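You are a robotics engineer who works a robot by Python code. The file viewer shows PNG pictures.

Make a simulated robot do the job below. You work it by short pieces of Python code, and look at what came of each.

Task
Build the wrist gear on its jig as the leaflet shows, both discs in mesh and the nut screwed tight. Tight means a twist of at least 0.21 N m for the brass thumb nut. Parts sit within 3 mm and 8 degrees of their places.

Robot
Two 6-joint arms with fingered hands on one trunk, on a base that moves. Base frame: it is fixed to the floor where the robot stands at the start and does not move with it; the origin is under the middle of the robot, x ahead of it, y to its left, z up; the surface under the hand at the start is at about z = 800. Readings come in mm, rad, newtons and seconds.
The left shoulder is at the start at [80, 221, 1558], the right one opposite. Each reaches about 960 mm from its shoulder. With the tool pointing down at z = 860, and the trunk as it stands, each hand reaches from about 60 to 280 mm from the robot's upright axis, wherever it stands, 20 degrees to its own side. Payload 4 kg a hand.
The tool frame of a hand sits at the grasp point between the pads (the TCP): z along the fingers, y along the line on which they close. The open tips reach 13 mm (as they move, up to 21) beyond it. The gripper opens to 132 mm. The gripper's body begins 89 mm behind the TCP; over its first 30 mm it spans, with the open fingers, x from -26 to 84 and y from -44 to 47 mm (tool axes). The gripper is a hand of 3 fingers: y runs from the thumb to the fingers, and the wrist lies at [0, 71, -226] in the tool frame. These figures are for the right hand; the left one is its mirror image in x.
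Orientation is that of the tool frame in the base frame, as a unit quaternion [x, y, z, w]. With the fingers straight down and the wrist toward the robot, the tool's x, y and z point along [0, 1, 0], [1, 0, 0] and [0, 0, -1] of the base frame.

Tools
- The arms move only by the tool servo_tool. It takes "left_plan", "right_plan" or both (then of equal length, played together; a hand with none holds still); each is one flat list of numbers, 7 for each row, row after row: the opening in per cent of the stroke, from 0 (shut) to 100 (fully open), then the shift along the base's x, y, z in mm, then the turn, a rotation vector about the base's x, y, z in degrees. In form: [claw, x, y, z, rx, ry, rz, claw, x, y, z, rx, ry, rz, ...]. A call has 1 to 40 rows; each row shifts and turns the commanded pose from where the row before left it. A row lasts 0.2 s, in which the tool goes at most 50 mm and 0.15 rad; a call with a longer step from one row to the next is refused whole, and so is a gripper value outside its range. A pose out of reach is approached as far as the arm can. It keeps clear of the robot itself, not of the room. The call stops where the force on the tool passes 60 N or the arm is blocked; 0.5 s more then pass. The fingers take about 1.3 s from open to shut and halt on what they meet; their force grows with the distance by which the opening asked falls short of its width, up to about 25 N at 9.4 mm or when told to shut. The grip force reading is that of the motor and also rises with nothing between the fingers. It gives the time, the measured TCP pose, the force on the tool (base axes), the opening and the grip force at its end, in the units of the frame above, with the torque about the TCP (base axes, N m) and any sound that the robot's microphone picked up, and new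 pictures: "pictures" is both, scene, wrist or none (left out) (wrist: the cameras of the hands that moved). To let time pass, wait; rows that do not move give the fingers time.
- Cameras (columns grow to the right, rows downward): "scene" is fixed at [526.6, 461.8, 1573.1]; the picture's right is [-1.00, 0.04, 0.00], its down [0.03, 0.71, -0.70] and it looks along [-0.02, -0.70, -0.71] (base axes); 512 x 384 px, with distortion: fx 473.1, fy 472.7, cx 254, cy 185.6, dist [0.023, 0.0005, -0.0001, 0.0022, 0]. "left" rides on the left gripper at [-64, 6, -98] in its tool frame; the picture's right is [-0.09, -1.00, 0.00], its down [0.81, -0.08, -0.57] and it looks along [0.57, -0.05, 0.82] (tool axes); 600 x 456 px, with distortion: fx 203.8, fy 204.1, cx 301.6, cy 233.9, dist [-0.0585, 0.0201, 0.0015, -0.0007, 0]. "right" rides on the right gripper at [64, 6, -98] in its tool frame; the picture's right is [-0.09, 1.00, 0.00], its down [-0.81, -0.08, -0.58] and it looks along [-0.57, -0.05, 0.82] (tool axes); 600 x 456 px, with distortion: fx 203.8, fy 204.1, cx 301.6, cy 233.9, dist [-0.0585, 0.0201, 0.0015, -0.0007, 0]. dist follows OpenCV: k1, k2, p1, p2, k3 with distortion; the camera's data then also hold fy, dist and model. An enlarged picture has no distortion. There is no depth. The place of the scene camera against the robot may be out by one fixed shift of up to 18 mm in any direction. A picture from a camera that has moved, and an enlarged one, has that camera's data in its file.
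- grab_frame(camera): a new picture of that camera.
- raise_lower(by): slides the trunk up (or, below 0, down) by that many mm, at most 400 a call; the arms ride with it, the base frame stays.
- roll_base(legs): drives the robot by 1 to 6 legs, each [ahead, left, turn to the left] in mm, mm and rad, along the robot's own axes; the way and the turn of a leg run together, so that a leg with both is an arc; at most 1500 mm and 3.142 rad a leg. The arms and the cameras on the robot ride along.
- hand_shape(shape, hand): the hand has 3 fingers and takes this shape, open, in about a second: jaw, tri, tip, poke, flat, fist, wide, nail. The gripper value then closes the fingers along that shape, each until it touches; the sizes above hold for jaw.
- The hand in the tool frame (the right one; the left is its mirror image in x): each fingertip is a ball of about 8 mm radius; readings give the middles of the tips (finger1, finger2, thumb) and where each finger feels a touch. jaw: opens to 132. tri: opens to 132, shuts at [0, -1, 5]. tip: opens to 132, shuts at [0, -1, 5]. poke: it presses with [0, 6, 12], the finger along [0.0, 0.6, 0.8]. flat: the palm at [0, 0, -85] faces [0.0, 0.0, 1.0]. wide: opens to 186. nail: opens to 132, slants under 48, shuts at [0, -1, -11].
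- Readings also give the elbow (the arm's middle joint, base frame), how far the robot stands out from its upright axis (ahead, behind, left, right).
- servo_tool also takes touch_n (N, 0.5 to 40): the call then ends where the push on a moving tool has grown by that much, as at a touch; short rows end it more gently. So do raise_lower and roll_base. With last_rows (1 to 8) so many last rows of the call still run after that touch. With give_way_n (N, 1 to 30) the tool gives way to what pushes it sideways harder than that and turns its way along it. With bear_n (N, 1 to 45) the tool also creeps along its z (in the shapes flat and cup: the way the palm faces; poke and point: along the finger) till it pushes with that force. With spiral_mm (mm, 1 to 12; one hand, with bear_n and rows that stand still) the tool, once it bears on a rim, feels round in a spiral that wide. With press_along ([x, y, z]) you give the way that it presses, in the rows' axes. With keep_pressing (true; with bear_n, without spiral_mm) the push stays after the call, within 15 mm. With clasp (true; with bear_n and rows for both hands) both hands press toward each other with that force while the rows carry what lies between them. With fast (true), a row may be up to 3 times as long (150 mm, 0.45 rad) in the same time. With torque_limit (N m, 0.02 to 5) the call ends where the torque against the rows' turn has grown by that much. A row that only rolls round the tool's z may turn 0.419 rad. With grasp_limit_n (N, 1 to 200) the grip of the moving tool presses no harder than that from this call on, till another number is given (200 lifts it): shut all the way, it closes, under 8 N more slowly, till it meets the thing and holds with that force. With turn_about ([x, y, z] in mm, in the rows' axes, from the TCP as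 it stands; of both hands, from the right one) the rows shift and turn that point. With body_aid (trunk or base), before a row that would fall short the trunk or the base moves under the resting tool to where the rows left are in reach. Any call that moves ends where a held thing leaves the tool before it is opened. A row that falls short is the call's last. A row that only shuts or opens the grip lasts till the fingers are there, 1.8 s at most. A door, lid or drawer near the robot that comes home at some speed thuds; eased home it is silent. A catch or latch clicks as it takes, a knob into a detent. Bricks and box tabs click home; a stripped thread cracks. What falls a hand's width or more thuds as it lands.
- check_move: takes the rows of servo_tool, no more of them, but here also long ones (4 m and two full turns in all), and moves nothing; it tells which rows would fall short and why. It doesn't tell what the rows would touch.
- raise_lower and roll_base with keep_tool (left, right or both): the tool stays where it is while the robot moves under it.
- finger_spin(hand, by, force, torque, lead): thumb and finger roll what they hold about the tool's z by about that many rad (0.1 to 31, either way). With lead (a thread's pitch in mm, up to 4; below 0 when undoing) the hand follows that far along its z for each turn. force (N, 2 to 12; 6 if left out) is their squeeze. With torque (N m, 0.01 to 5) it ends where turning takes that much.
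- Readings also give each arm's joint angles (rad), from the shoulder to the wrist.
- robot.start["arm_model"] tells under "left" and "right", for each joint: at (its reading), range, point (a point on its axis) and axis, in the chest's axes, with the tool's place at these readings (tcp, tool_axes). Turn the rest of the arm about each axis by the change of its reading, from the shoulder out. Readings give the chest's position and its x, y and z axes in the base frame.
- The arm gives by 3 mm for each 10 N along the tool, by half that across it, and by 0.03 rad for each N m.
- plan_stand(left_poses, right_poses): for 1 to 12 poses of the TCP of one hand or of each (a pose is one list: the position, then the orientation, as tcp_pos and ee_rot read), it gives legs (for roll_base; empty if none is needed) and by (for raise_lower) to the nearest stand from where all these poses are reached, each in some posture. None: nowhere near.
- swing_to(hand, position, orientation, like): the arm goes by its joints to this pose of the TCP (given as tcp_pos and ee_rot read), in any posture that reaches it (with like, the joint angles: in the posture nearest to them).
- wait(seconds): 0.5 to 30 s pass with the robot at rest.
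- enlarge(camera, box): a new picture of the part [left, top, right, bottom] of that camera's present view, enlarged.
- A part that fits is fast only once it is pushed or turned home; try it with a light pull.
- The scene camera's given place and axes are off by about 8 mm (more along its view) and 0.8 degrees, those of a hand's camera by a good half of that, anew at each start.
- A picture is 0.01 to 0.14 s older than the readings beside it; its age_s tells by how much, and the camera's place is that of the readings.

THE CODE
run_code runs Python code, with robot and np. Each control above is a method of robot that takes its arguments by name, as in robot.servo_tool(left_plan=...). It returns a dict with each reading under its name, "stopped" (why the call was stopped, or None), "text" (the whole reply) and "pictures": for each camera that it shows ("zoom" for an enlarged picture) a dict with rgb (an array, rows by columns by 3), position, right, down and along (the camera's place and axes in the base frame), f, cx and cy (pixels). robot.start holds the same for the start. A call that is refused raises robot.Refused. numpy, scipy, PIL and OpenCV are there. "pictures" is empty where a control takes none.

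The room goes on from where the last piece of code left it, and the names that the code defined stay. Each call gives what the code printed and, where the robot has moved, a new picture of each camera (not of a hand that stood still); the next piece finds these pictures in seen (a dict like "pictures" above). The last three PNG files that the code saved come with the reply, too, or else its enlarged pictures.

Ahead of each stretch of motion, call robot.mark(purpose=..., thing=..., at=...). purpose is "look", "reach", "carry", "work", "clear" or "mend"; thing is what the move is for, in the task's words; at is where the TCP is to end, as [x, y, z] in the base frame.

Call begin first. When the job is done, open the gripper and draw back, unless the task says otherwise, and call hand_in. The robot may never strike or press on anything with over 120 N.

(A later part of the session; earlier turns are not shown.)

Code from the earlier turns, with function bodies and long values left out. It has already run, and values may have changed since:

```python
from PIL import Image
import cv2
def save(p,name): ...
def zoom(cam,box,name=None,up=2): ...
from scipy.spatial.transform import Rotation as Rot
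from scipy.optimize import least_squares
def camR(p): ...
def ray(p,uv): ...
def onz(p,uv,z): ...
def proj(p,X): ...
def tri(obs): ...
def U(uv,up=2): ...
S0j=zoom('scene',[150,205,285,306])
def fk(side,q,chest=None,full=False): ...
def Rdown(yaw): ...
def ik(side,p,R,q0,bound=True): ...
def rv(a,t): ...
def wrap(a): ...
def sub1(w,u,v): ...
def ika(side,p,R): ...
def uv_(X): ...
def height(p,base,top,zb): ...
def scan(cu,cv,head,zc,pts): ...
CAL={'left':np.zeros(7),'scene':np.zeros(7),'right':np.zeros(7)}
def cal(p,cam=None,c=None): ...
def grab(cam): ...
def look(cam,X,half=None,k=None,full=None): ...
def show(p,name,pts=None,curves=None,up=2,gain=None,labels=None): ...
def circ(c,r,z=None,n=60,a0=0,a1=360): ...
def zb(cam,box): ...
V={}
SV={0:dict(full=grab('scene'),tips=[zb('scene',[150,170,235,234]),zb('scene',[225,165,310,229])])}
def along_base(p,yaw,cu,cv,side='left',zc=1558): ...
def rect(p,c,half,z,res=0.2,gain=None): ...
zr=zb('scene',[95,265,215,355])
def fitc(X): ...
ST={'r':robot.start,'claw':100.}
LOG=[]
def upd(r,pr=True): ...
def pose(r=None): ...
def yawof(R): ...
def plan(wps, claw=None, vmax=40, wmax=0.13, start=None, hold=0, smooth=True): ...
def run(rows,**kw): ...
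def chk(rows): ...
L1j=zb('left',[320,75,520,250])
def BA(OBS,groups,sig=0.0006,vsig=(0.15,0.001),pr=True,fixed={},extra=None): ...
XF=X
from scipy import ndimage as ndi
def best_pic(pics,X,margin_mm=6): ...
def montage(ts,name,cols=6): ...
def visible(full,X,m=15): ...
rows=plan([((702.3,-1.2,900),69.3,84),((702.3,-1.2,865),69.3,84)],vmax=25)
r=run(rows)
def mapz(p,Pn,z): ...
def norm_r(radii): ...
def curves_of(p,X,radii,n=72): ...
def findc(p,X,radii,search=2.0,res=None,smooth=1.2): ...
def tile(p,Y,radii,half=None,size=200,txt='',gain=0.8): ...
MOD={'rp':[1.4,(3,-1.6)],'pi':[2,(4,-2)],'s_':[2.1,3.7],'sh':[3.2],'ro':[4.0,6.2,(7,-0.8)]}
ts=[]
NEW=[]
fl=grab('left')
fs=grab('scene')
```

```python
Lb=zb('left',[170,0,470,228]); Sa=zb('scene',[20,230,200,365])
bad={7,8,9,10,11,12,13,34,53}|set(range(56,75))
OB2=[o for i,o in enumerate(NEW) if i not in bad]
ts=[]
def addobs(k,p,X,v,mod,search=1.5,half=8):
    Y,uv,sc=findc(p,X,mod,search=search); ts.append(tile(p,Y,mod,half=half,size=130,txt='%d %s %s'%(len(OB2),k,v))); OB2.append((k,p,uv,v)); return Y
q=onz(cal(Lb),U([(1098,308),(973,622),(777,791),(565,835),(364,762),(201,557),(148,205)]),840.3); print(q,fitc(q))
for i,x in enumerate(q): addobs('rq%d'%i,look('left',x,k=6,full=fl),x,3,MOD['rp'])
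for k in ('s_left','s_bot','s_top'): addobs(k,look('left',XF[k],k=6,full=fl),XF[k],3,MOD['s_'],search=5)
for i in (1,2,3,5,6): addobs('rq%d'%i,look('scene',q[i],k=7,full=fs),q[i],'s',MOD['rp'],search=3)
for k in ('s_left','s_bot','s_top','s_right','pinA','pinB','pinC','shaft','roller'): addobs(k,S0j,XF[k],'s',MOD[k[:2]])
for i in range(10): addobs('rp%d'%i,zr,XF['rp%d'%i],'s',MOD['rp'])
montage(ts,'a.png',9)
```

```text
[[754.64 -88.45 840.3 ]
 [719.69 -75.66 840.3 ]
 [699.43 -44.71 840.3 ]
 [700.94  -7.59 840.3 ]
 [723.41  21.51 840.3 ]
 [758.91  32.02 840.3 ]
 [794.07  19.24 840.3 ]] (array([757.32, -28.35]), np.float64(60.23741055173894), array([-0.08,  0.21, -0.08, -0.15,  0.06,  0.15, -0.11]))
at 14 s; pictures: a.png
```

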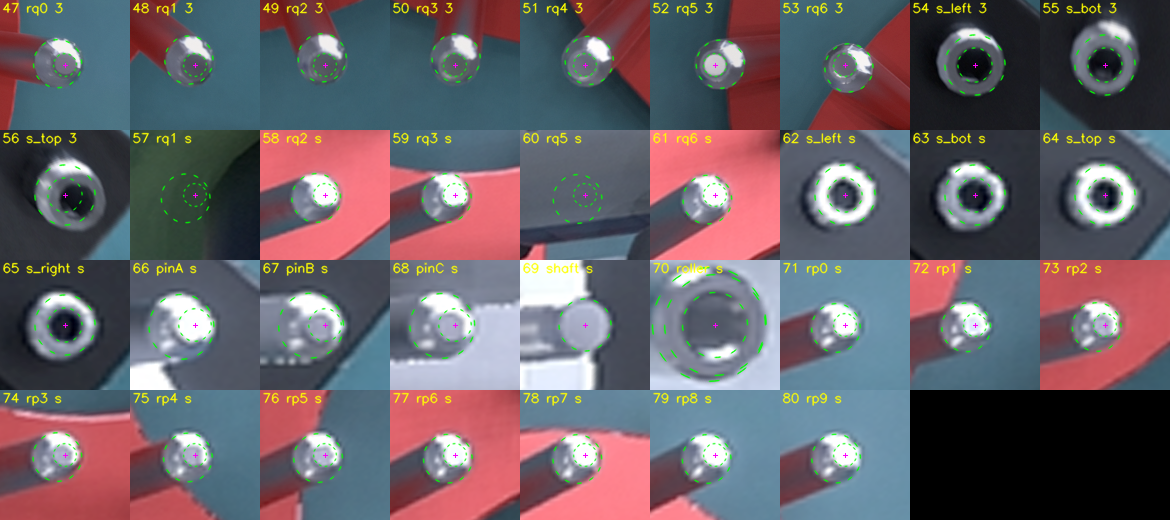

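```python
OB3=[o for i,o in enumerate(OB2) if i not in (56,57,60)]
_tri=tri
def tri(obs):
    if len(obs)==1: return onz(obs[0][0],obs[0][1],840)[0],[0]
    return _tri(obs)
def polyres(Pn,angs):
    # fit centre + rotation/scale, return residual and radius
    zc=Pn[:,0]+1j*Pn[:,1]; A=np.c_[np.ones(len(zc)),np.exp(1j*np.radians(angs))]
    s=np.linalg.lstsq(A,zc,rcond=None)[0]; e=zc-A@s
    return np.r_[e.real,e.imag],abs(s[1]),np.array([s[0].real,s[0].imag]),np.degrees(np.angle(s[1]))
def extra(X,C):
    a=np.array([X['rp%d'%i] for i in range(10)]); b=np.array([X['rq%d'%i] for i in range(7)])
    e1,r1,_,_=polyres(a,-36*np.arange(10)); e2,r2,_,_=polyres(b,-36*np.arange(7))
    e3,_,c3,_=polyres(np.array([X[k] for k in ('pinB','pinA','pinC')]),[0,120,240])
    e4,_,c4,_=polyres(np.array([X[k] for k in ('s_top','s_left','s_bot','s_right')]),[0,90,180,270])
    return np.r_[e1,e2,r1-r2,e3,e4,c3-X['shaft'][:2],c4-X['shaft'][:2]]/0.05
G=[['s_top','s_left','s_right','s_bot'],['pinA','pinB','pinC'],['rp%d'%i for i in range(10)]+['rq%d'%i for i in range(7)]]
C,X=BA(OB3,G,sig=0.0006,extra=extra)
for k,v in X.items(): print(k,v)
print(polyres(np.array([X['rq%d'%i] for i in range(7)]),-36*np.arange(7))[1:])
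print(polyres(np.array([X[k] for k in ('pinB','pinA','pinC')]),[0,120,240])[1:])
print(polyres(np.array([X[k] for k in ('s_top','s_left','s_bot','s_right')]),[0,90,180,270])[1:])
```

```text
left rot [-0.06  0.44 -0.24] +- [0.05 0.14 0.19] pos [-2.92  1.15  0.21] +- [0.79 1.77 2.44] f% 0.24064367021332006
scene rot [ 0.82  0.14 -0.6 ] +- [0.07 0.17 0.17] pos [-2.47 -3.98 20.68] +- [1.91 2.34 3.54] f% -0.17160277391466677
rms 0.7735413326937172 [('s_top', 1, [1.0, 3.6]), ('shaft', 0, [2.6, -1.6]), ('rp3', 1, [1.8, 1.3]), ('pinC', 1, [-1.1, 1.6]), ('shaft', 2, [1.5, -1.0])]
 view 0 [ 0.01  0.   -0.08] [-0.   -0.13  0.2 ]
 view 1 [ 0.03 -0.01  0.04] [-0.2   0.03 -1.09]
 view 2 [ 0.01 -0.01  0.06] [ 0.05  0.01 -0.16]
 view 3 [-0.06  0.03 -0.04] [0.13 0.09 0.59]
pinA [ 611.66 -125.    884.03]
pinB [ 559.78 -144.54  884.1 ]
pinC [568.89 -89.84 884.04]
roller [ 475.46 -197.05  841.07]
rp0 [698.38 -56.79 845.34]
rp1 [664.82 -44.44 845.36]
rp2 [644.94 -14.7  845.29]
rp3 [646.33  21.09 845.28]
rp4 [668.49  49.23 845.29]
rp5 [702.91  58.95 845.31]
rp6 [736.44  46.56 845.22]
rp7 [756.41  16.78 845.31]
rp8 [754.98 -18.96 845.3 ]
rp9 [732.81 -47.07 845.29]
rq0 [751.78 -83.12 845.31]
rq1 [718.13 -71.08 845.26]
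rq2 [697.92 -41.53 845.25]
rq3 [698.96  -5.76 845.26]
rq4 [720.82  22.55 845.25]
rq5 [755.15  32.69 845.35]
rq6 [788.9   20.62 845.35]
s_bot [570.41 -21.18 820.47]
s_left [ 678.6  -110.09  820.46]
s_right [ 481.54 -129.35  820.44]
s_top [ 589.74 -218.23  820.38]
shaft [ 580.09 -119.69  895.63]
(np.float64(57.914992837982076), array([753.49, -25.23]), np.float64(-91.65774413316814))
(np.float64(31.99536555902468), array([ 580.11, -119.79]), np.float64(-129.40977001282405))
(np.float64(98.99941748652725), array([ 580.07, -119.71]), np.float64(-84.40775052572056))
at 14 s; pictures: none, as the robot has not moved
```

```python
CAL['left']=C[0].copy();CAL['scene']=C[1].copy(); XF=X
JC=np.array([580.1,-119.75]); JA=-129.4
robot.mark(purpose='reach',thing='red ring',at=[753.5,-25.2,816])
rows=plan([((751,-24,863),70.3,82),((753.5,-25.2,856),70.3,81),((753.5,-25.2,832),70.3,80)],vmax=18)
r=run(rows); print(r['left_fingertips'])
fl=grab('left'); ts=[]; Q=[]
for i in range(7):
    x=XF['rq%d'%i]
    if not visible(fl,x): continue
    p=look('left',x,k=5,full=fl); Y,uv,sc=findc(p,x,MOD['rp'],search=3); ts.append(tile(p,Y,MOD['rp'],half=8,txt='rq%d'%i)); Q.append(Y); print(i,Y-x,sc)
montage(ts,'a.png',7)
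```

```text
t 15.7 stop None p [755.4 -24.2 832.6] yaw 70.5 tilt [0.13 0.09] F [0.8, 0.4, 0.2] T [0.0, -0.03, 0.0] open 151.8 g 0.0
    {"left joints allow a turn about the tool's z of": [4.712, -1.396]}
[[-12.2, 81.9, 0.4], [12.6, 83.1, 0.3], [0.0, -82.0, -0.4]]
0 [-0.08 -0.27  0.  ] 0.5074272789962223
1 [-1.   -0.08  0.  ] 0.49237041577833246
2 [-1.16  0.46  0.  ] 0.39973733734460687
3 [-0.71  1.12  0.  ] 0.5564325150552906
4 [ 2.81 -0.9   0.  ] 0.4956086777743307
5 [-0.01  1.68  0.  ] 0.5645349756145664
6 [0.49 1.47 0.  ] 0.5464966232574636
at 16 s; pictures: scene, left, a.png
```

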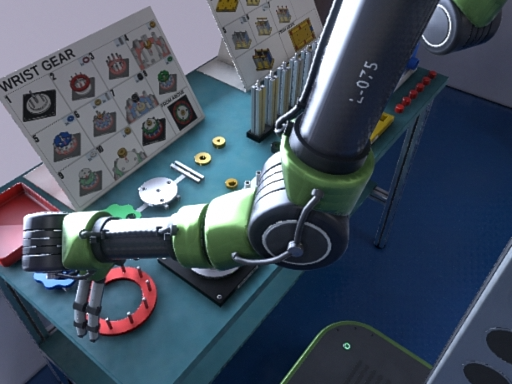

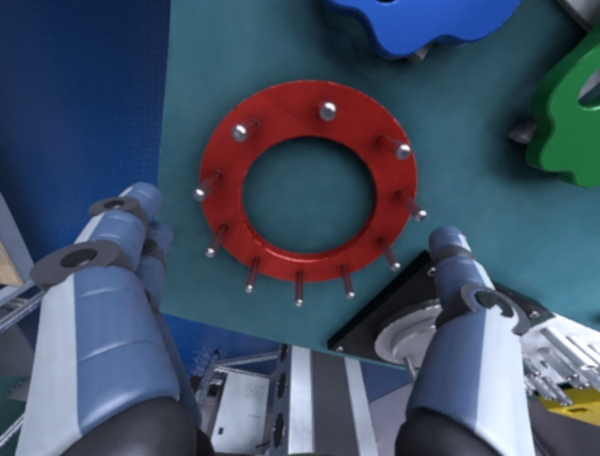

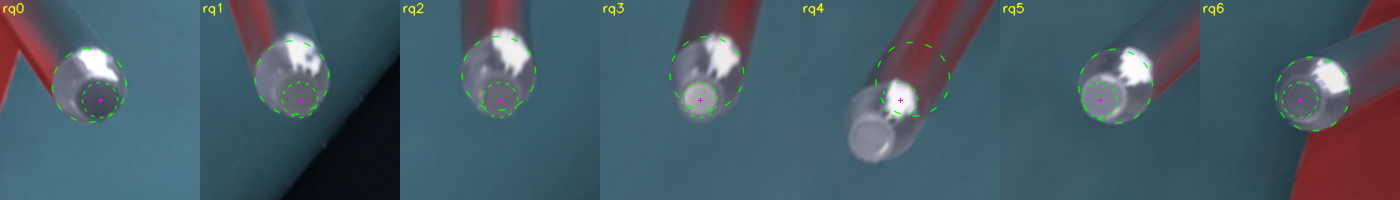

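```python
p,R=pose(); d=np.array([753.4,-24.5])-p[:2]
c=ST['claw']
rows=[[c,d[0]/2,d[1]/2,-5,0,0,0],[c,d[0]/2,d[1]/2,-5,0,0,0],[c,0,0,-3,0,0,0],[c,0,0,-2,0,0,0]]+[[c,0,0,-1,0,0,0]]*9
r=run(rows,touch_n=2); print(r['text'][:900])
```

```text
t 18.9 stop None p [751.6 -24.8 807.5] yaw 70.5 tilt [0.13 0.09] F [-0.1, 0.4, 0.3] T [-0.03, -0.01, 0.0] open 151.9 g 1.7
    {"left joints allow a turn about the tool's z of": [4.712, -1.396]}
time: 18.9
left_tcp_pos: [751.6, -24.8, 807.5]
left_ee_rot: [0.169, 0.986, 0.001, 0.001]
left_contact_force: [-0.1, 0.4, 0.3]
left_ft_torque: [-0.03, -0.01, 0.0]
left_opening: 151.9
left_grasp_force: 1.7
left_shape: wide
left_fingertips: [[-12.2, 81.9, 0.4], [12.6, 83.1, 0.3], [-0.2, -83.9, -1.3]]
left_joint angles: [0.504, 0.077, 0.0, 1.145, 0.703, -1.384, 1.243]
left_elbow: [468.5, 109.1, 1188.4]
right_tcp_pos: [232.6, -619.5, 941.9]
right_ee_rot: [0.7, 0.714, 0.0, -0.001]
right_contact_force: [0.0, -1.2, -0.8]
right_ft_torque: [0.03, 0.02, -0.01]
right_opening: 131.8
right_grasp_force: 0.1
right_shape: jaw
right_fingertips: [[12.0, 73.9, 5.0], [-12.2, 73.6, 4.8], [0.5, -74.5, 3.9]]
right_joint angles: [0.426, 0.166, 0.0, 1.44, -0.661, -1.857, -1.269]
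right_elbow: [158.6, -306.9, 1192.8]
left joints allow a turn about the tool's z of: [4.712, -1.396]
trunk travel left (down, up): [-811
at 19 s; pictures: scene, left
```

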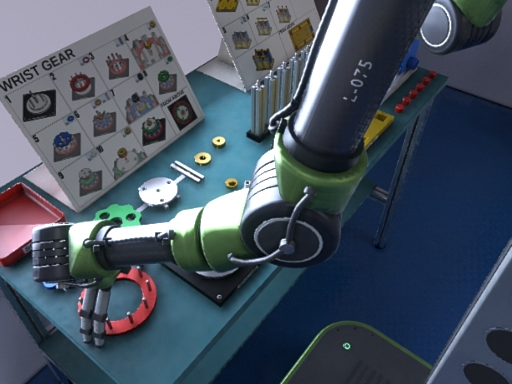

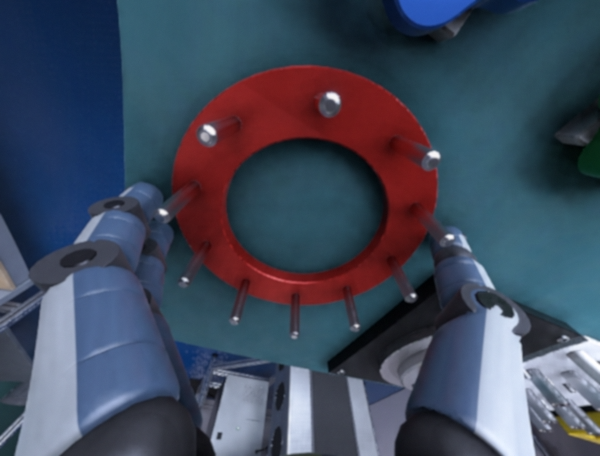

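```python
def tips_w(r=None):
    r=r or ST['r']; p,R=pose(r); return np.array(r['left_fingertips'])@R.T+p
def sphere_outline(p,X,rad=8):
    Cc=cal(p)['position']; d=X-Cc; D=np.linalg.norm(d); d/=D; a=np.cross(d,[0,0,1.]);a/=np.linalg.norm(a);b=np.cross(d,a)
    t=np.linspace(0,2*np.pi,40); return X-d*rad*rad/D+rad*np.sqrt(1-(rad/D)**2)*(np.outer(np.cos(t),a)+np.outer(np.sin(t),b))
fl=grab('left');fs=grab('scene'); T=tips_w(); print(T)
ims=[]
for x in (T[0],T[2]):
    z=look('left',x,k=5,full=fl); ims.append(show(z,None,pts=T,curves=[sphere_outline(z,t) for t in T],up=1))
Image.fromarray(np.hstack(ims)).save('a.png')
z=look('scene',T[:2].mean(0),k=7,full=fs); show(z,'b.png',pts=T,curves=[sphere_outline(z,t) for t in T])
```

```text
[[ 790.38   48.36  807.31]
 [ 767.39   57.75  807.37]
 [ 723.85 -103.98  808.61]]
at 19 s; pictures: a.png, b.png
```

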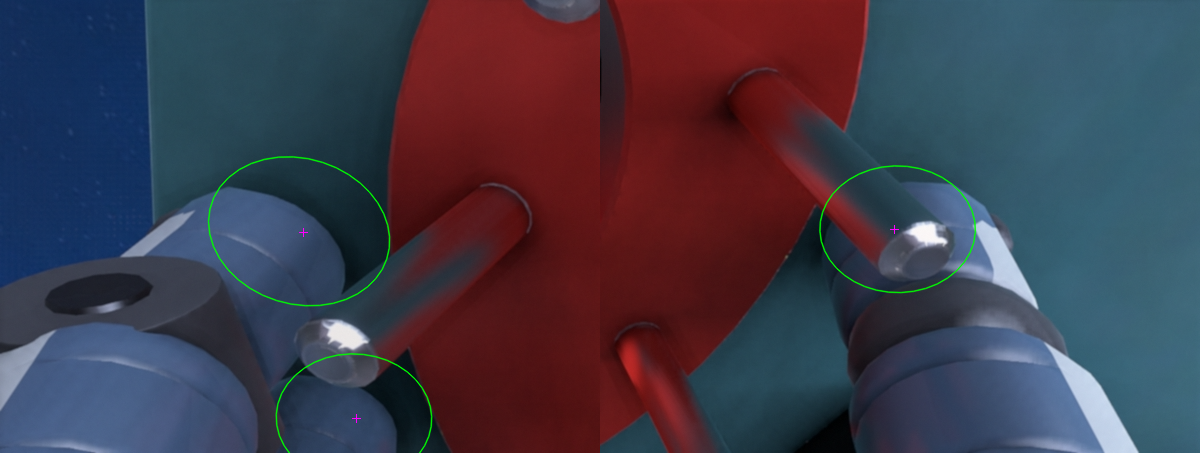

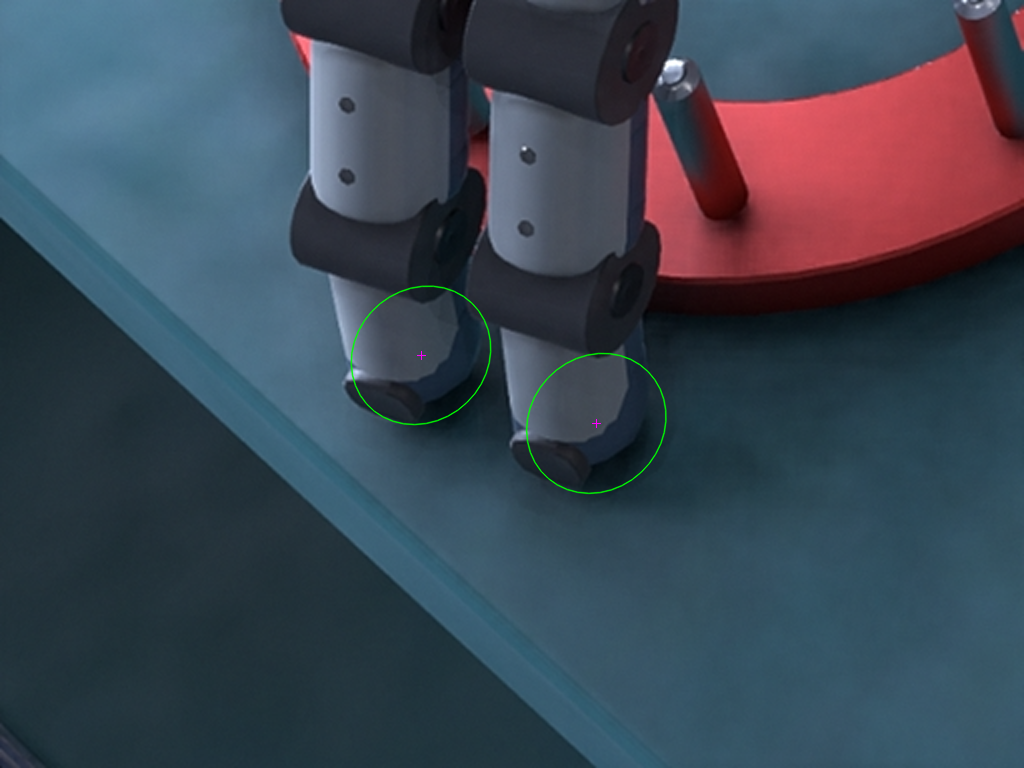

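```python
g=robot.grab_frame(camera='left'); print(g.keys(), g['text'][:300])
p,R=pose(); print((fl['position']-p)@R)
V[4]=dict(full=fl,st=ST['r'],z=[zb('left',[150,50,470,350])])
robot.mark(purpose='reach',thing='red ring',at=[752.5,-24.7,809.7])
r=run([[77,0.8,0.1,1.2,0,0,0],[74,0,0,1.0,0,0,0],[66,0,0,0,0,0,0],[66,0,0,0,0,0,0]],grasp_limit_n=20); print(r['left_fingertips'])
```

```text
dict_keys(['stopped', 'text', 'taken', 'pictures']) taken
[-63.09   6.12 -98.78]
t 20.3 stop None p [751.2 -27.7 812.3] yaw 70.5 tilt [ 0.21 -0.15] F [-0.5, -1.4, 4.1] T [-0.05, 0.0, -0.01] open 129.7 g 18.7
    {'left_mean force': [-0.13, -0.4, 2.23], 'left_touch': [[-11.1, 70.5, 4.2], [9.9, 70.0, 3.7], [-0.4, -68.3, 4.3]], 'right_mean force': [-0.16, 0.28, 0.21], "left joints allow a turn about the tool's z of": [4.712, -1.396]}
[[-12.1, 74.6, 4.0], [12.0, 74.6, 3.4], [-0.5, -73.4, 3.7]]
at 20 s; pictures: scene, left, 160_zoom.png
```

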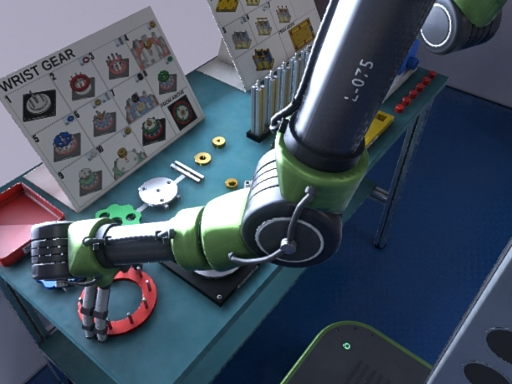

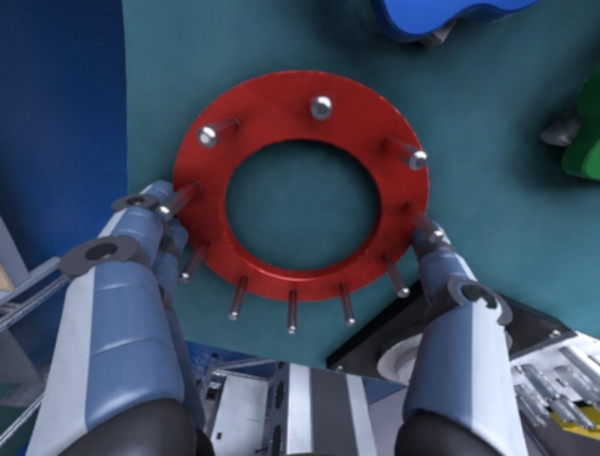

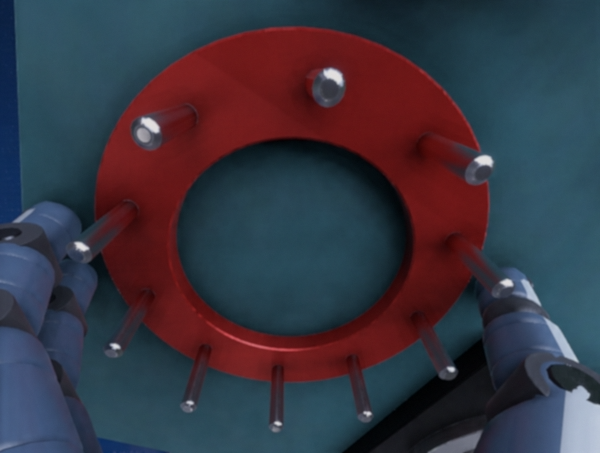

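```python
MOD['rp']=[1.55,(3,-2.2)]
def pnp(obs,Mpts,x0,w_tilt=0):
    # obs: list of (pic,uv); model points Mpts; x0=(x,y,z,yawdeg)
    def T(x): return (Rot.from_rotvec([x[4],x[5],0])*Rot.from_euler('z',x[3],degrees=True)).apply(Mpts)+x[:3]
    O=np.array([cal(p)['position'] for p,uv in obs]); Dr=np.array([ray(cal(p),uv)[0] for p,uv in obs])
    def f(x): return np.r_[np.cross(T(x)-O,Dr).ravel(),w_tilt*x[4:6]]
    r=least_squares(f,np.r_[x0,0,0],loss='soft_l1',f_scale=0.15)
    e=np.linalg.norm(f(r.x)[:-2].reshape(-1,3),axis=1)
    return r.x,e,T(r.x)
RM=circ([0,0,0],58,n=11)[:10]
def ring_meas(x0,fl,name='a.png',search=2.5,skip=()):
    Pn=Rot.from_euler('z',x0[3],degrees=True).apply(RM)+x0[:3]; zs=[look('left',x,k=5,full=fl) for x in Pn]
    for it,s in enumerate((search,0.8)):
        obs=[];ts=[];ii=[]
        for i,(x,z) in enumerate(zip(Pn,zs)):
            if i in skip: continue
            Y,uv,sc=findc(z,x,MOD['rp'],search=s); obs.append((z,uv)); ii.append(i); ts.append(tile(z,Y,MOD['rp'],half=7,size=130,txt=str(i)))
        x,e,_=pnp(obs,RM[ii],x0); Pn=(Rot.from_rotvec([x[4],x[5],0])*Rot.from_euler('z',x[3],degrees=True)).apply(RM)+x[:3]
    montage(ts,name,10); print('ring',x[:4],'tilt',np.degrees(x[4:]),'err',e)
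    return x,obs
fl=grab('left')
px=[(321,108),(419,159),(438,234),(404,292),(351,321),(291,329),(232,316),(186,276),(163,211),(205,137)]
q=onz(cal(fl),px,845.3); pr=polyres(q,-36*np.arange(10)); print(pr[1:])
x,obs=ring_meas(np.r_[pr[2],845.3,pr[3]%36],fl)
z=zb('left',[160,55,450,345])
show(z,'b.png',curves=[circ(x,45,x[2]-30),circ(x,45,x[2]-40),circ(x,68,x[2]-30)]+[circ(c,3,x[2]-30) for c in Rot.from_euler('z',x[3],degrees=True).apply(RM)+x[:3]],gain=0.6)
p,R=pose(); print((x[:3]-p)@R)
```

```text
(np.float64(55.76098563320893), array([756.6 , -24.15]), np.float64(-19.56651410334646))
ring [753.78 -23.29 844.83  16.33] tilt [-0.17 -0.42] err [0.08 0.12 0.2  0.09 0.07 0.12 0.09 0.15 0.08 0.05]
[ -1.11   4.97 -32.53]
at 20 s; pictures: a.png, b.png
```

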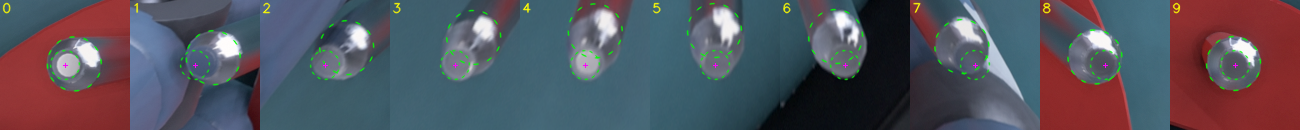

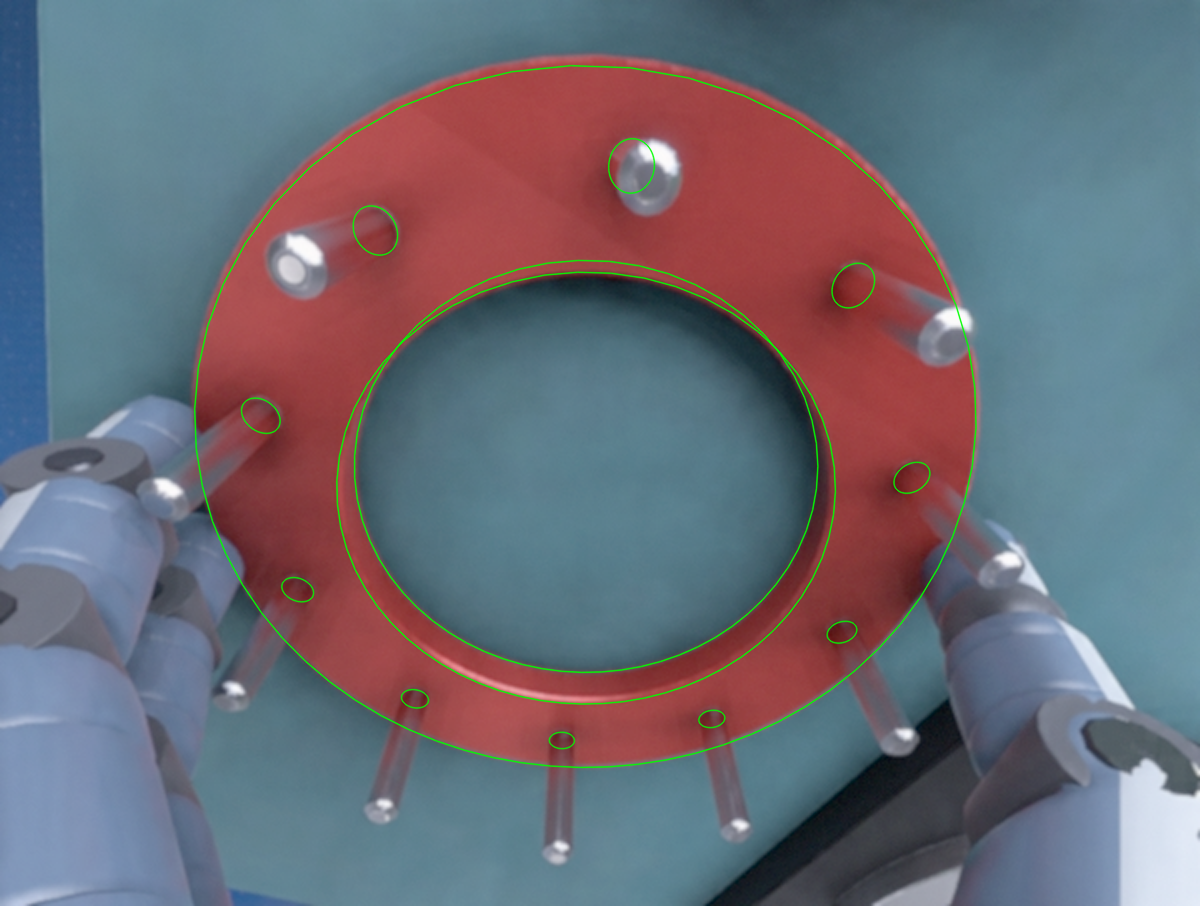

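```python
p5,R5=pose()
OB4=OB3+[('rr%d'%i,z,uv,5) for i,(z,uv) in enumerate(obs)]
def extra2(X,C):
    a=np.array([X['rr%d'%i] for i in range(10)]); e1,r1,c1,_=polyres(a,36*np.arange(10))
    ct=(np.r_[c1,a[:,2].mean()]-p5)@R5
    r0=polyres(np.array([X['rp%d'%i] for i in range(10)]),-36*np.arange(10))[1]
    return np.r_[extra(X,C),e1/0.05,(r1-r0)/0.05,(ct[0]+0.5)/0.7,(ct[1]-1.35)/0.4,(a[:,2].mean()-840.3)/0.4,(X['rp0'][2]-a[:,2].mean())/0.7]
G2=G+[['rr%d'%i for i in range(10)]]
C,X=BA(OB4,G2,sig=0.0008,vsig=(0.6,0.003),extra=extra2)
for k in ('pinA','pinB','pinC','shaft','s_top','rp0','rq0','rr0','roller'): print(k,X[k])
print(polyres(np.array([X['rq%d'%i] for i in range(7)]),-36*np.arange(7))[1:])
print(polyres(np.array([X['rr%d'%i] for i in range(10)]),36*np.arange(10))[1:])
print(polyres(np.array([X[k] for k in ('pinB','pinA','pinC')]),[0,120,240])[1:])
print(polyres(np.array([X[k] for k in ('s_top','s_left','s_bot','s_right')]),[0,90,180,270])[1:])
print(extra2(X,C)[-4:])
```

```text
left rot [-0.15  0.01  0.31] +- [0.1  0.19 0.25] pos [ 0.42 -1.56  4.14] +- [0.87 0.63 0.94] f% 0.23208341560327353
scene rot [ 0.79  0.61 -0.1 ] +- [0.09 0.22 0.21] pos [-6.58 -1.14 22.45] +- [2.6  1.63 4.18] f% 0.04997249328661875
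rms 0.5903683897643436 [('s_top', 1, [0.6, 2.2]), ('shaft', 0, [1.5, -1.4]), ('rr2', 5, [-1.5, -0.3]), ('rp3', 1, [1.5, 1.0]), ('rr5', 5, [1.3, -0.0])]
 view 0 [ 0.1  -0.02 -0.07] [-0.11 -0.84  0.09]
 view 1 [0.06 0.   0.1 ] [-0.62  0.16 -1.  ]
 view 2 [ 0.05 -0.03  0.1 ] [-0.3   0.14 -0.14]
 view 3 [ 0.    0.04 -0.03] [0.4  0.22 0.86]
 view 5 [-0.31  0.02 -0.05] [0.69 0.11 0.26]
pinA [ 609.01 -126.47  879.25]
pinB [ 556.91 -145.34  879.32]
pinC [566.67 -90.79 879.25]
shaft [ 577.51 -120.8   890.83]
s_top [ 585.95 -219.42  815.52]
rp0 [696.62 -59.37 840.41]
rq0 [749.68 -86.33 840.38]
rr0 [808.13 -10.66 840.34]
roller [ 472.07 -196.68  836.45]
(np.float64(57.93122494478886), array([752.08, -28.46]), np.float64(-92.34874739938272))
(np.float64(57.9462664783874), array([752.35, -26.33]), np.float64(15.705959753917398))
(np.float64(31.988049908134784), array([ 577.53, -120.87]), np.float64(-130.11815903532857))
(np.float64(98.98780002603891), array([ 577.51, -120.8 ]), np.float64(-85.11271282906151))
[-0.35  0.73  0.19  0.05]
at 20 s; pictures: none, as the robot has not moved
```

```python
CAL['left']=C[0].copy();CAL['scene']=C[1].copy(); XF=X
JC=np.array([577.5,-120.85]); JA=-130.1
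def jp(r,a,z): return np.r_[JC+r*np.array([np.cos(np.radians(JA+a)),np.sin(np.radians(JA+a))]),z]
cv=[circ(np.r_[JC,831],42),circ(np.r_[JC,829],44),circ(np.r_[JC,821],44),circ(np.r_[JC,821],59),circ(np.r_[JC,813],60)]+[circ(jp(32,a,831),4) for a in (0,120,240)]+[circ(np.r_[JC,831],7),circ(np.r_[JC,868],7)]
show(S0j,'a.png',curves=cv); show(L1j,'b.png',curves=cv,gain=0.7)
```

```text
at 20 s; pictures: a.png, b.png
```

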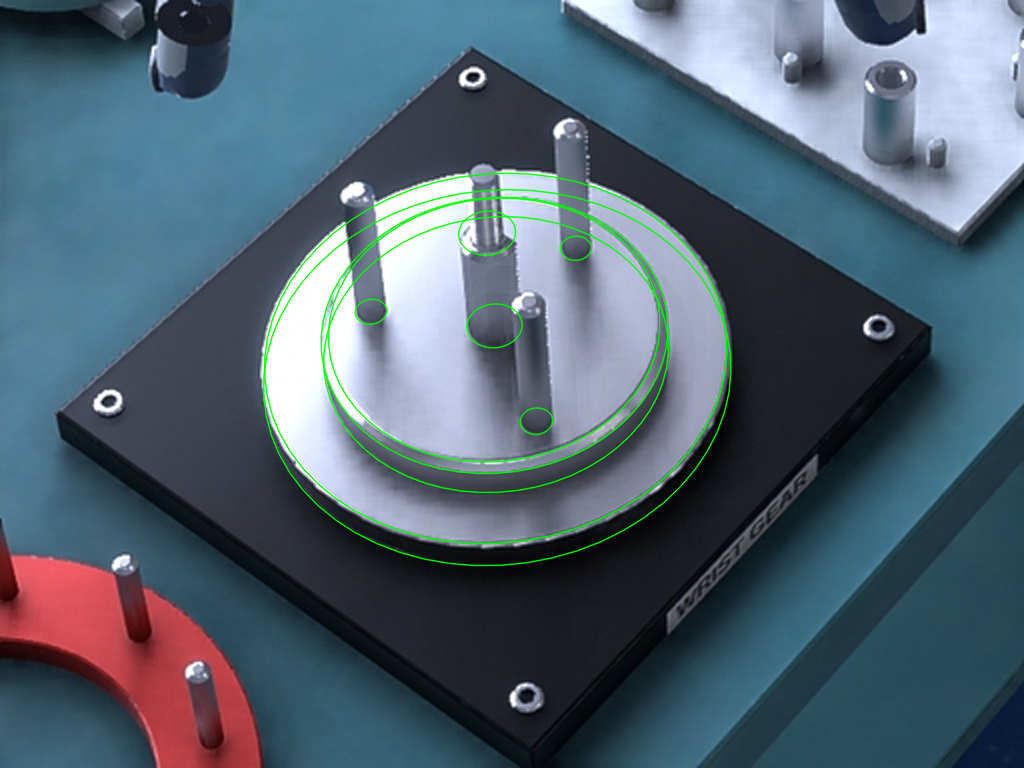

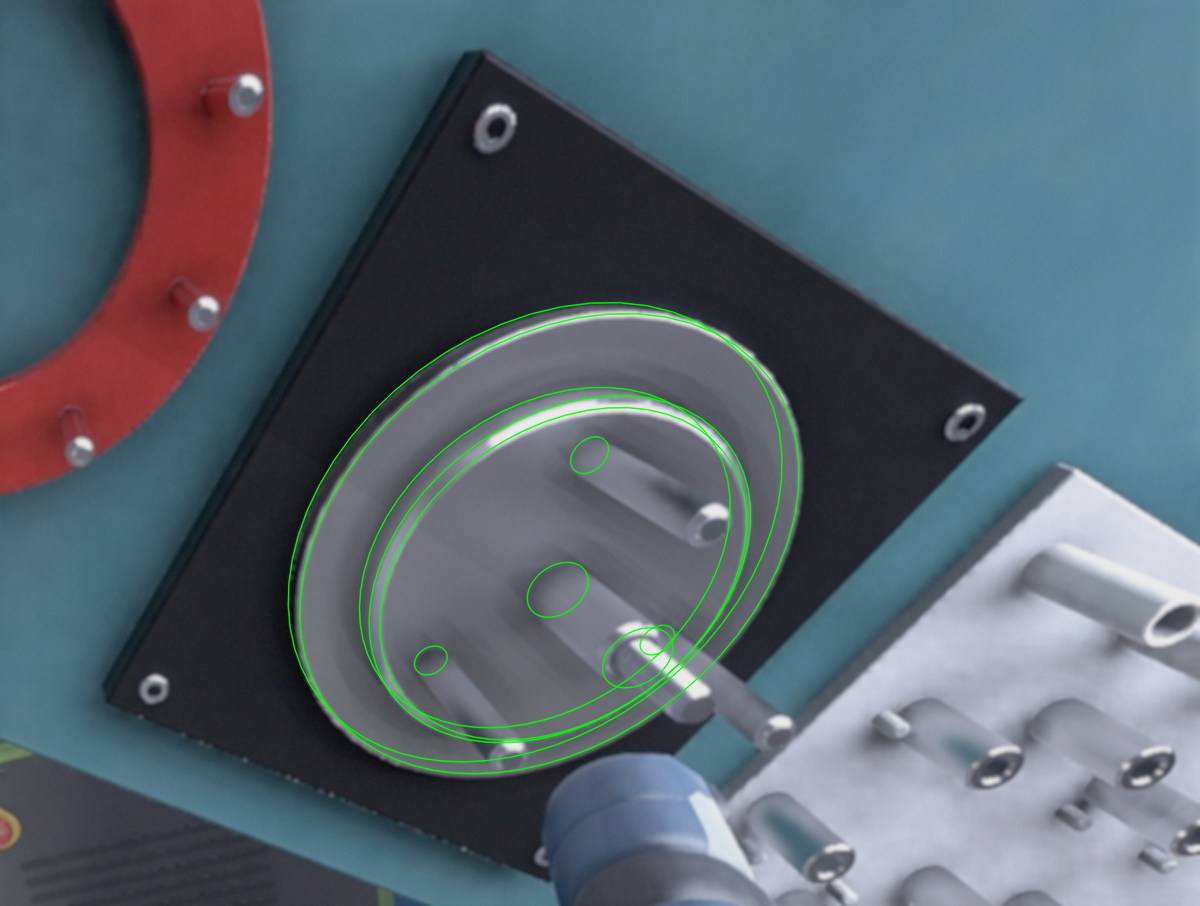

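```python
ring_t=np.array([-0.75,1.65,0]); yaw=68.7
tgt=np.r_[JC,850]-Rdown(yaw)@ring_t
p,R=pose()
robot.mark(purpose='carry',thing='red ring',at=[float(tgt[0]),float(tgt[1]),833])
d=tgt-p; d[2]=0
rows=plan([(p+[0,0,20],None,None,10),(p+d*0.12+[0,0,70],None,None,28),(np.r_[(p+d*0.4)[:2],918],yaw,None,30),(np.r_[(p+d*0.93)[:2],918],yaw,None,30),(np.r_[tgt[:2],912],yaw,None,14),(tgt,yaw,None,16)],hold=1)
print(len(rows)); r=run(rows); print(tgt,r['left_fingertips'])
```

```text
17
t 21.6 stop stopped in row 5 (left hand): the held thing left the tool; the commanded pose is now the measured one p [748.9 -26.1 837.1] yaw 70.5 tilt [0.13 0.09] F [-1.0, -0.3, -0.3] T [0.01, 0.03, -0.01] open 122.2 g 0.1
    {"left joints allow a turn about the tool's z of": [4.712, -1.396], 'stopped in row 5 (left hand)': 'the held thing left the tool; the commanded pose is now the measured one'}
[ 576.2  -122.11  850.  ] [[-12.5, 68.0, 6.7], [12.3, 70.1, 5.0], [-0.1, -68.5, 4.0]]
at 22 s; pictures: scene, left
```

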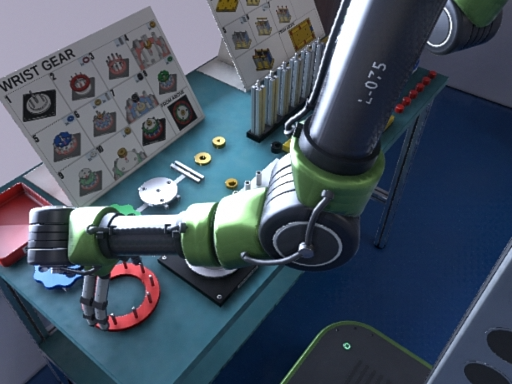

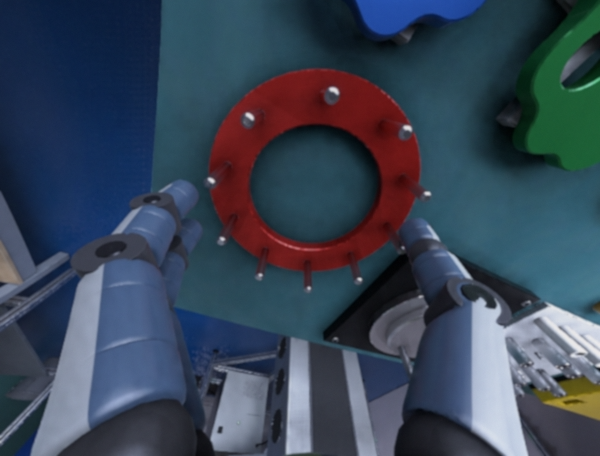

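```python
flg=fl
fl=grab('left');fs=grab('scene')
px=[(332,96),(406,132),(426,195),(404,250),(359,281),(309,289),(258,277),(221,241),(210,181),(248,120)]
q=onz(cal(fl),px,840.3); pr=polyres(q,-36*np.arange(10)); print(pr[1:])
x,obs=ring_meas(np.r_[pr[2],840.3,pr[3]%36],fl,name='c.png'); ringx=x
T=tips_w(); ims=[]
for t in (T[0],T[2]):
    z=look('left',t,k=5,full=fl); ims.append(show(z,None,pts=T,curves=[sphere_outline(z,t) for t in T],up=1,gain=0.7))
top=np.hstack(ims)
Tg=tips_w(LOG[-2]); z=V[4]['z'][0]
zs=[o for o in OB4 if o[3]==5]
ims=[]
for t in (Tg[0],Tg[2]):
    z=best_pic([o[1] for o in zs],t,3); ims.append(show(z,None,pts=Tg,curves=[sphere_outline(z,t) for t in Tg],up=1,gain=0.7) if z else np.zeros_like(ims[0]))
Image.fromarray(np.vstack([top,np.hstack(ims)])).save('a.png')
z=look('scene',T[:2].mean(0),k=7,full=fs); show(z,'b.png',pts=T,curves=[sphere_outline(z,t) for t in T])
```

```text
(np.float64(55.26620124329144), array([753.48, -35.4 ]), np.float64(-18.10637913084949))
ring [750.24 -34.71 837.54  17.87] tilt [-0.31 -0.07] err [0.04 0.16 0.23 0.07 0.16 0.22 0.13 0.51 0.08 0.07]
at 22 s; pictures: c.png, a.png, b.png
```

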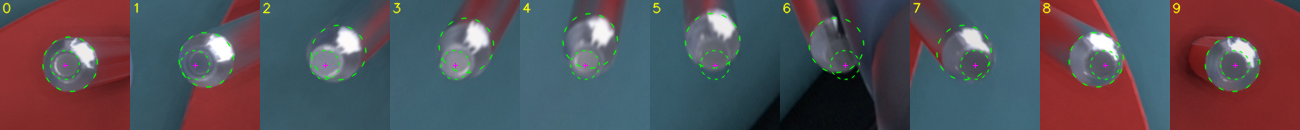

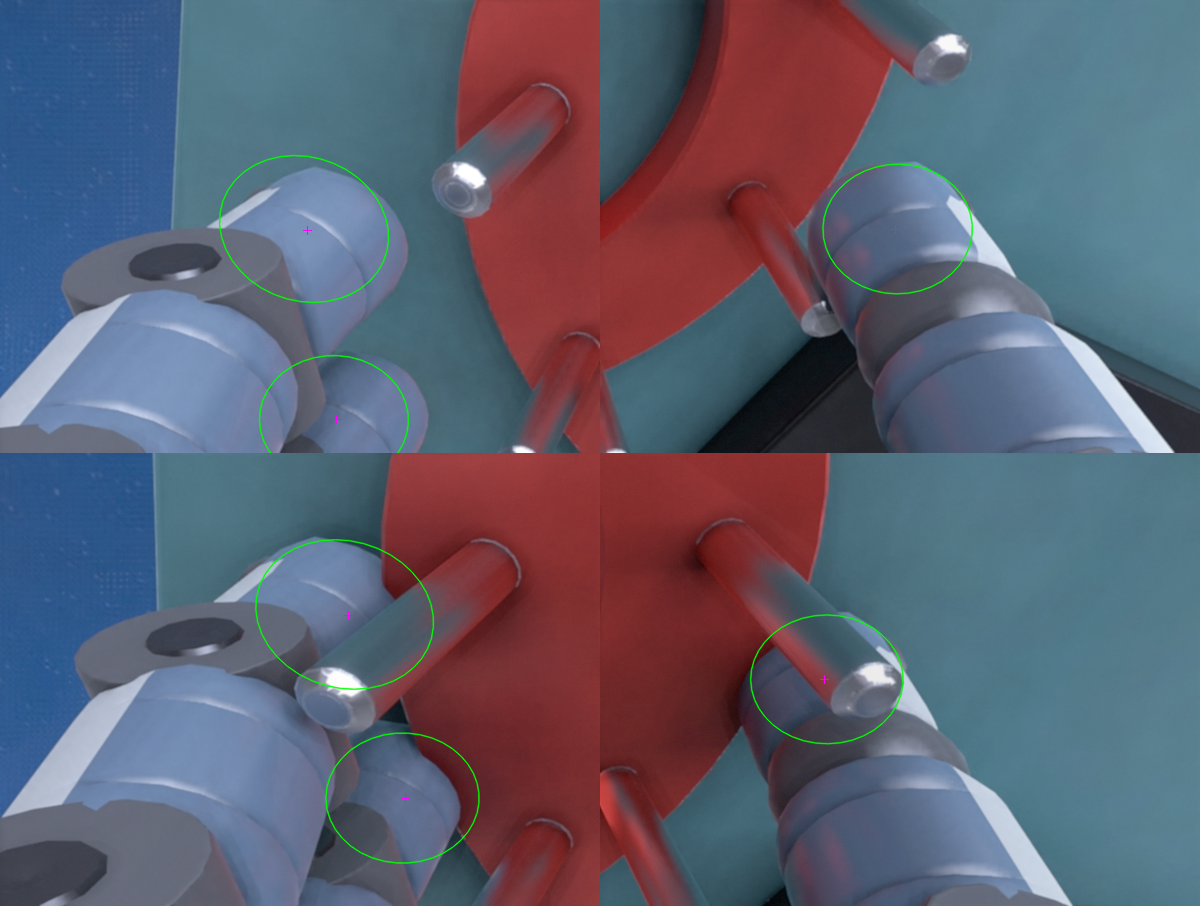

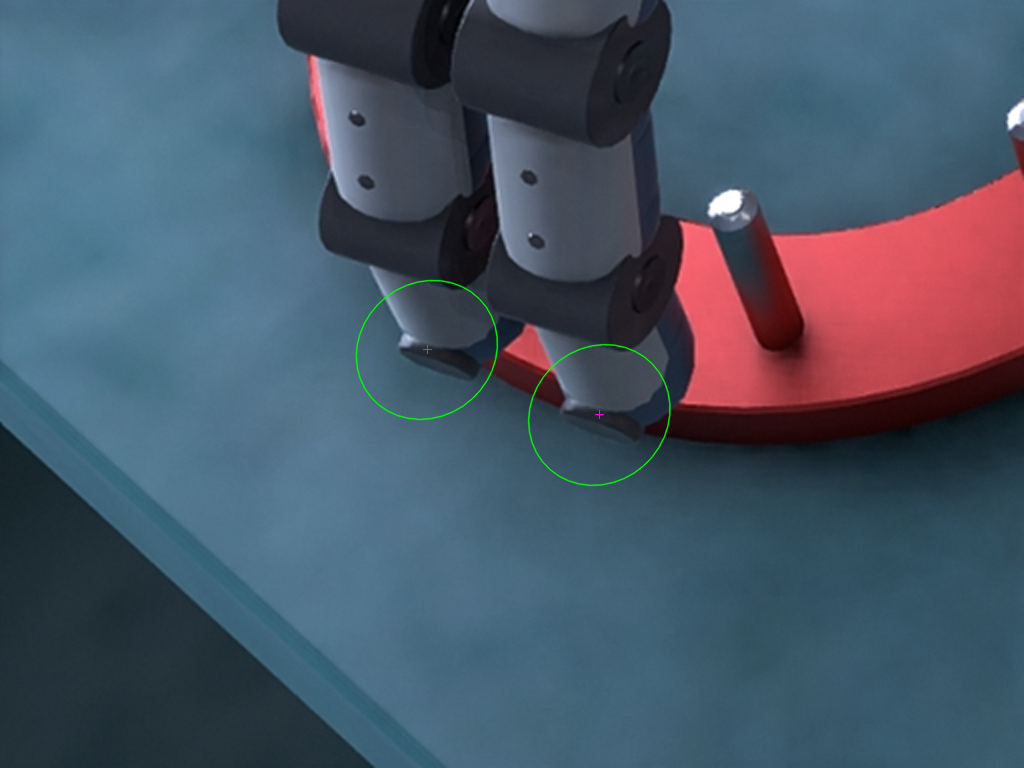

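```python
r=upd(robot.wait(seconds=0.5)); print(r['left_fingertips'])
fl=grab('left'); p,R=pose(); print((fl['position']-p)@R)
x,obs=ring_meas(ringx[:4],fl,name='c.png',skip=(6,7)); ringx=x; print((x[:3]-p)@R)
fs=grab('scene'); Pn=Rot.from_euler('z',x[3],degrees=True).apply(RM)+x[:3]
z=look('scene',x[:3]-[0,0,20],k=4.5,full=fs); T=tips_w(); show(z,'b.png',pts=Pn,curves=[sphere_outline(z,t) for t in T])
```

```text
t 22.1 stop None p [748.8 -26.2 835. ] yaw 70.5 tilt [0.13 0.09] F [-0.1, 1.1, 0.3] T [-0.03, 0.02, 0.03] open 123.3 g 0.0
    {'left_mean force': [0.24, 0.17, -0.11], 'right_mean force': [0.2, 0.18, 0.15]}
[[-11.8, 68.9, 5.4], [11.8, 69.4, 5.9], [0.2, -71.2, 4.8]]
[-62.48   6.97 -99.28]
ring [748.21 -36.29 837.89  17.94] tilt [0.32 0.53] err [0.28 0.15 0.02 0.12 0.16 0.37 0.19 0.97]
[-2.81 -9.71 -2.91]
at 22 s; pictures: scene, c.png, b.png
```

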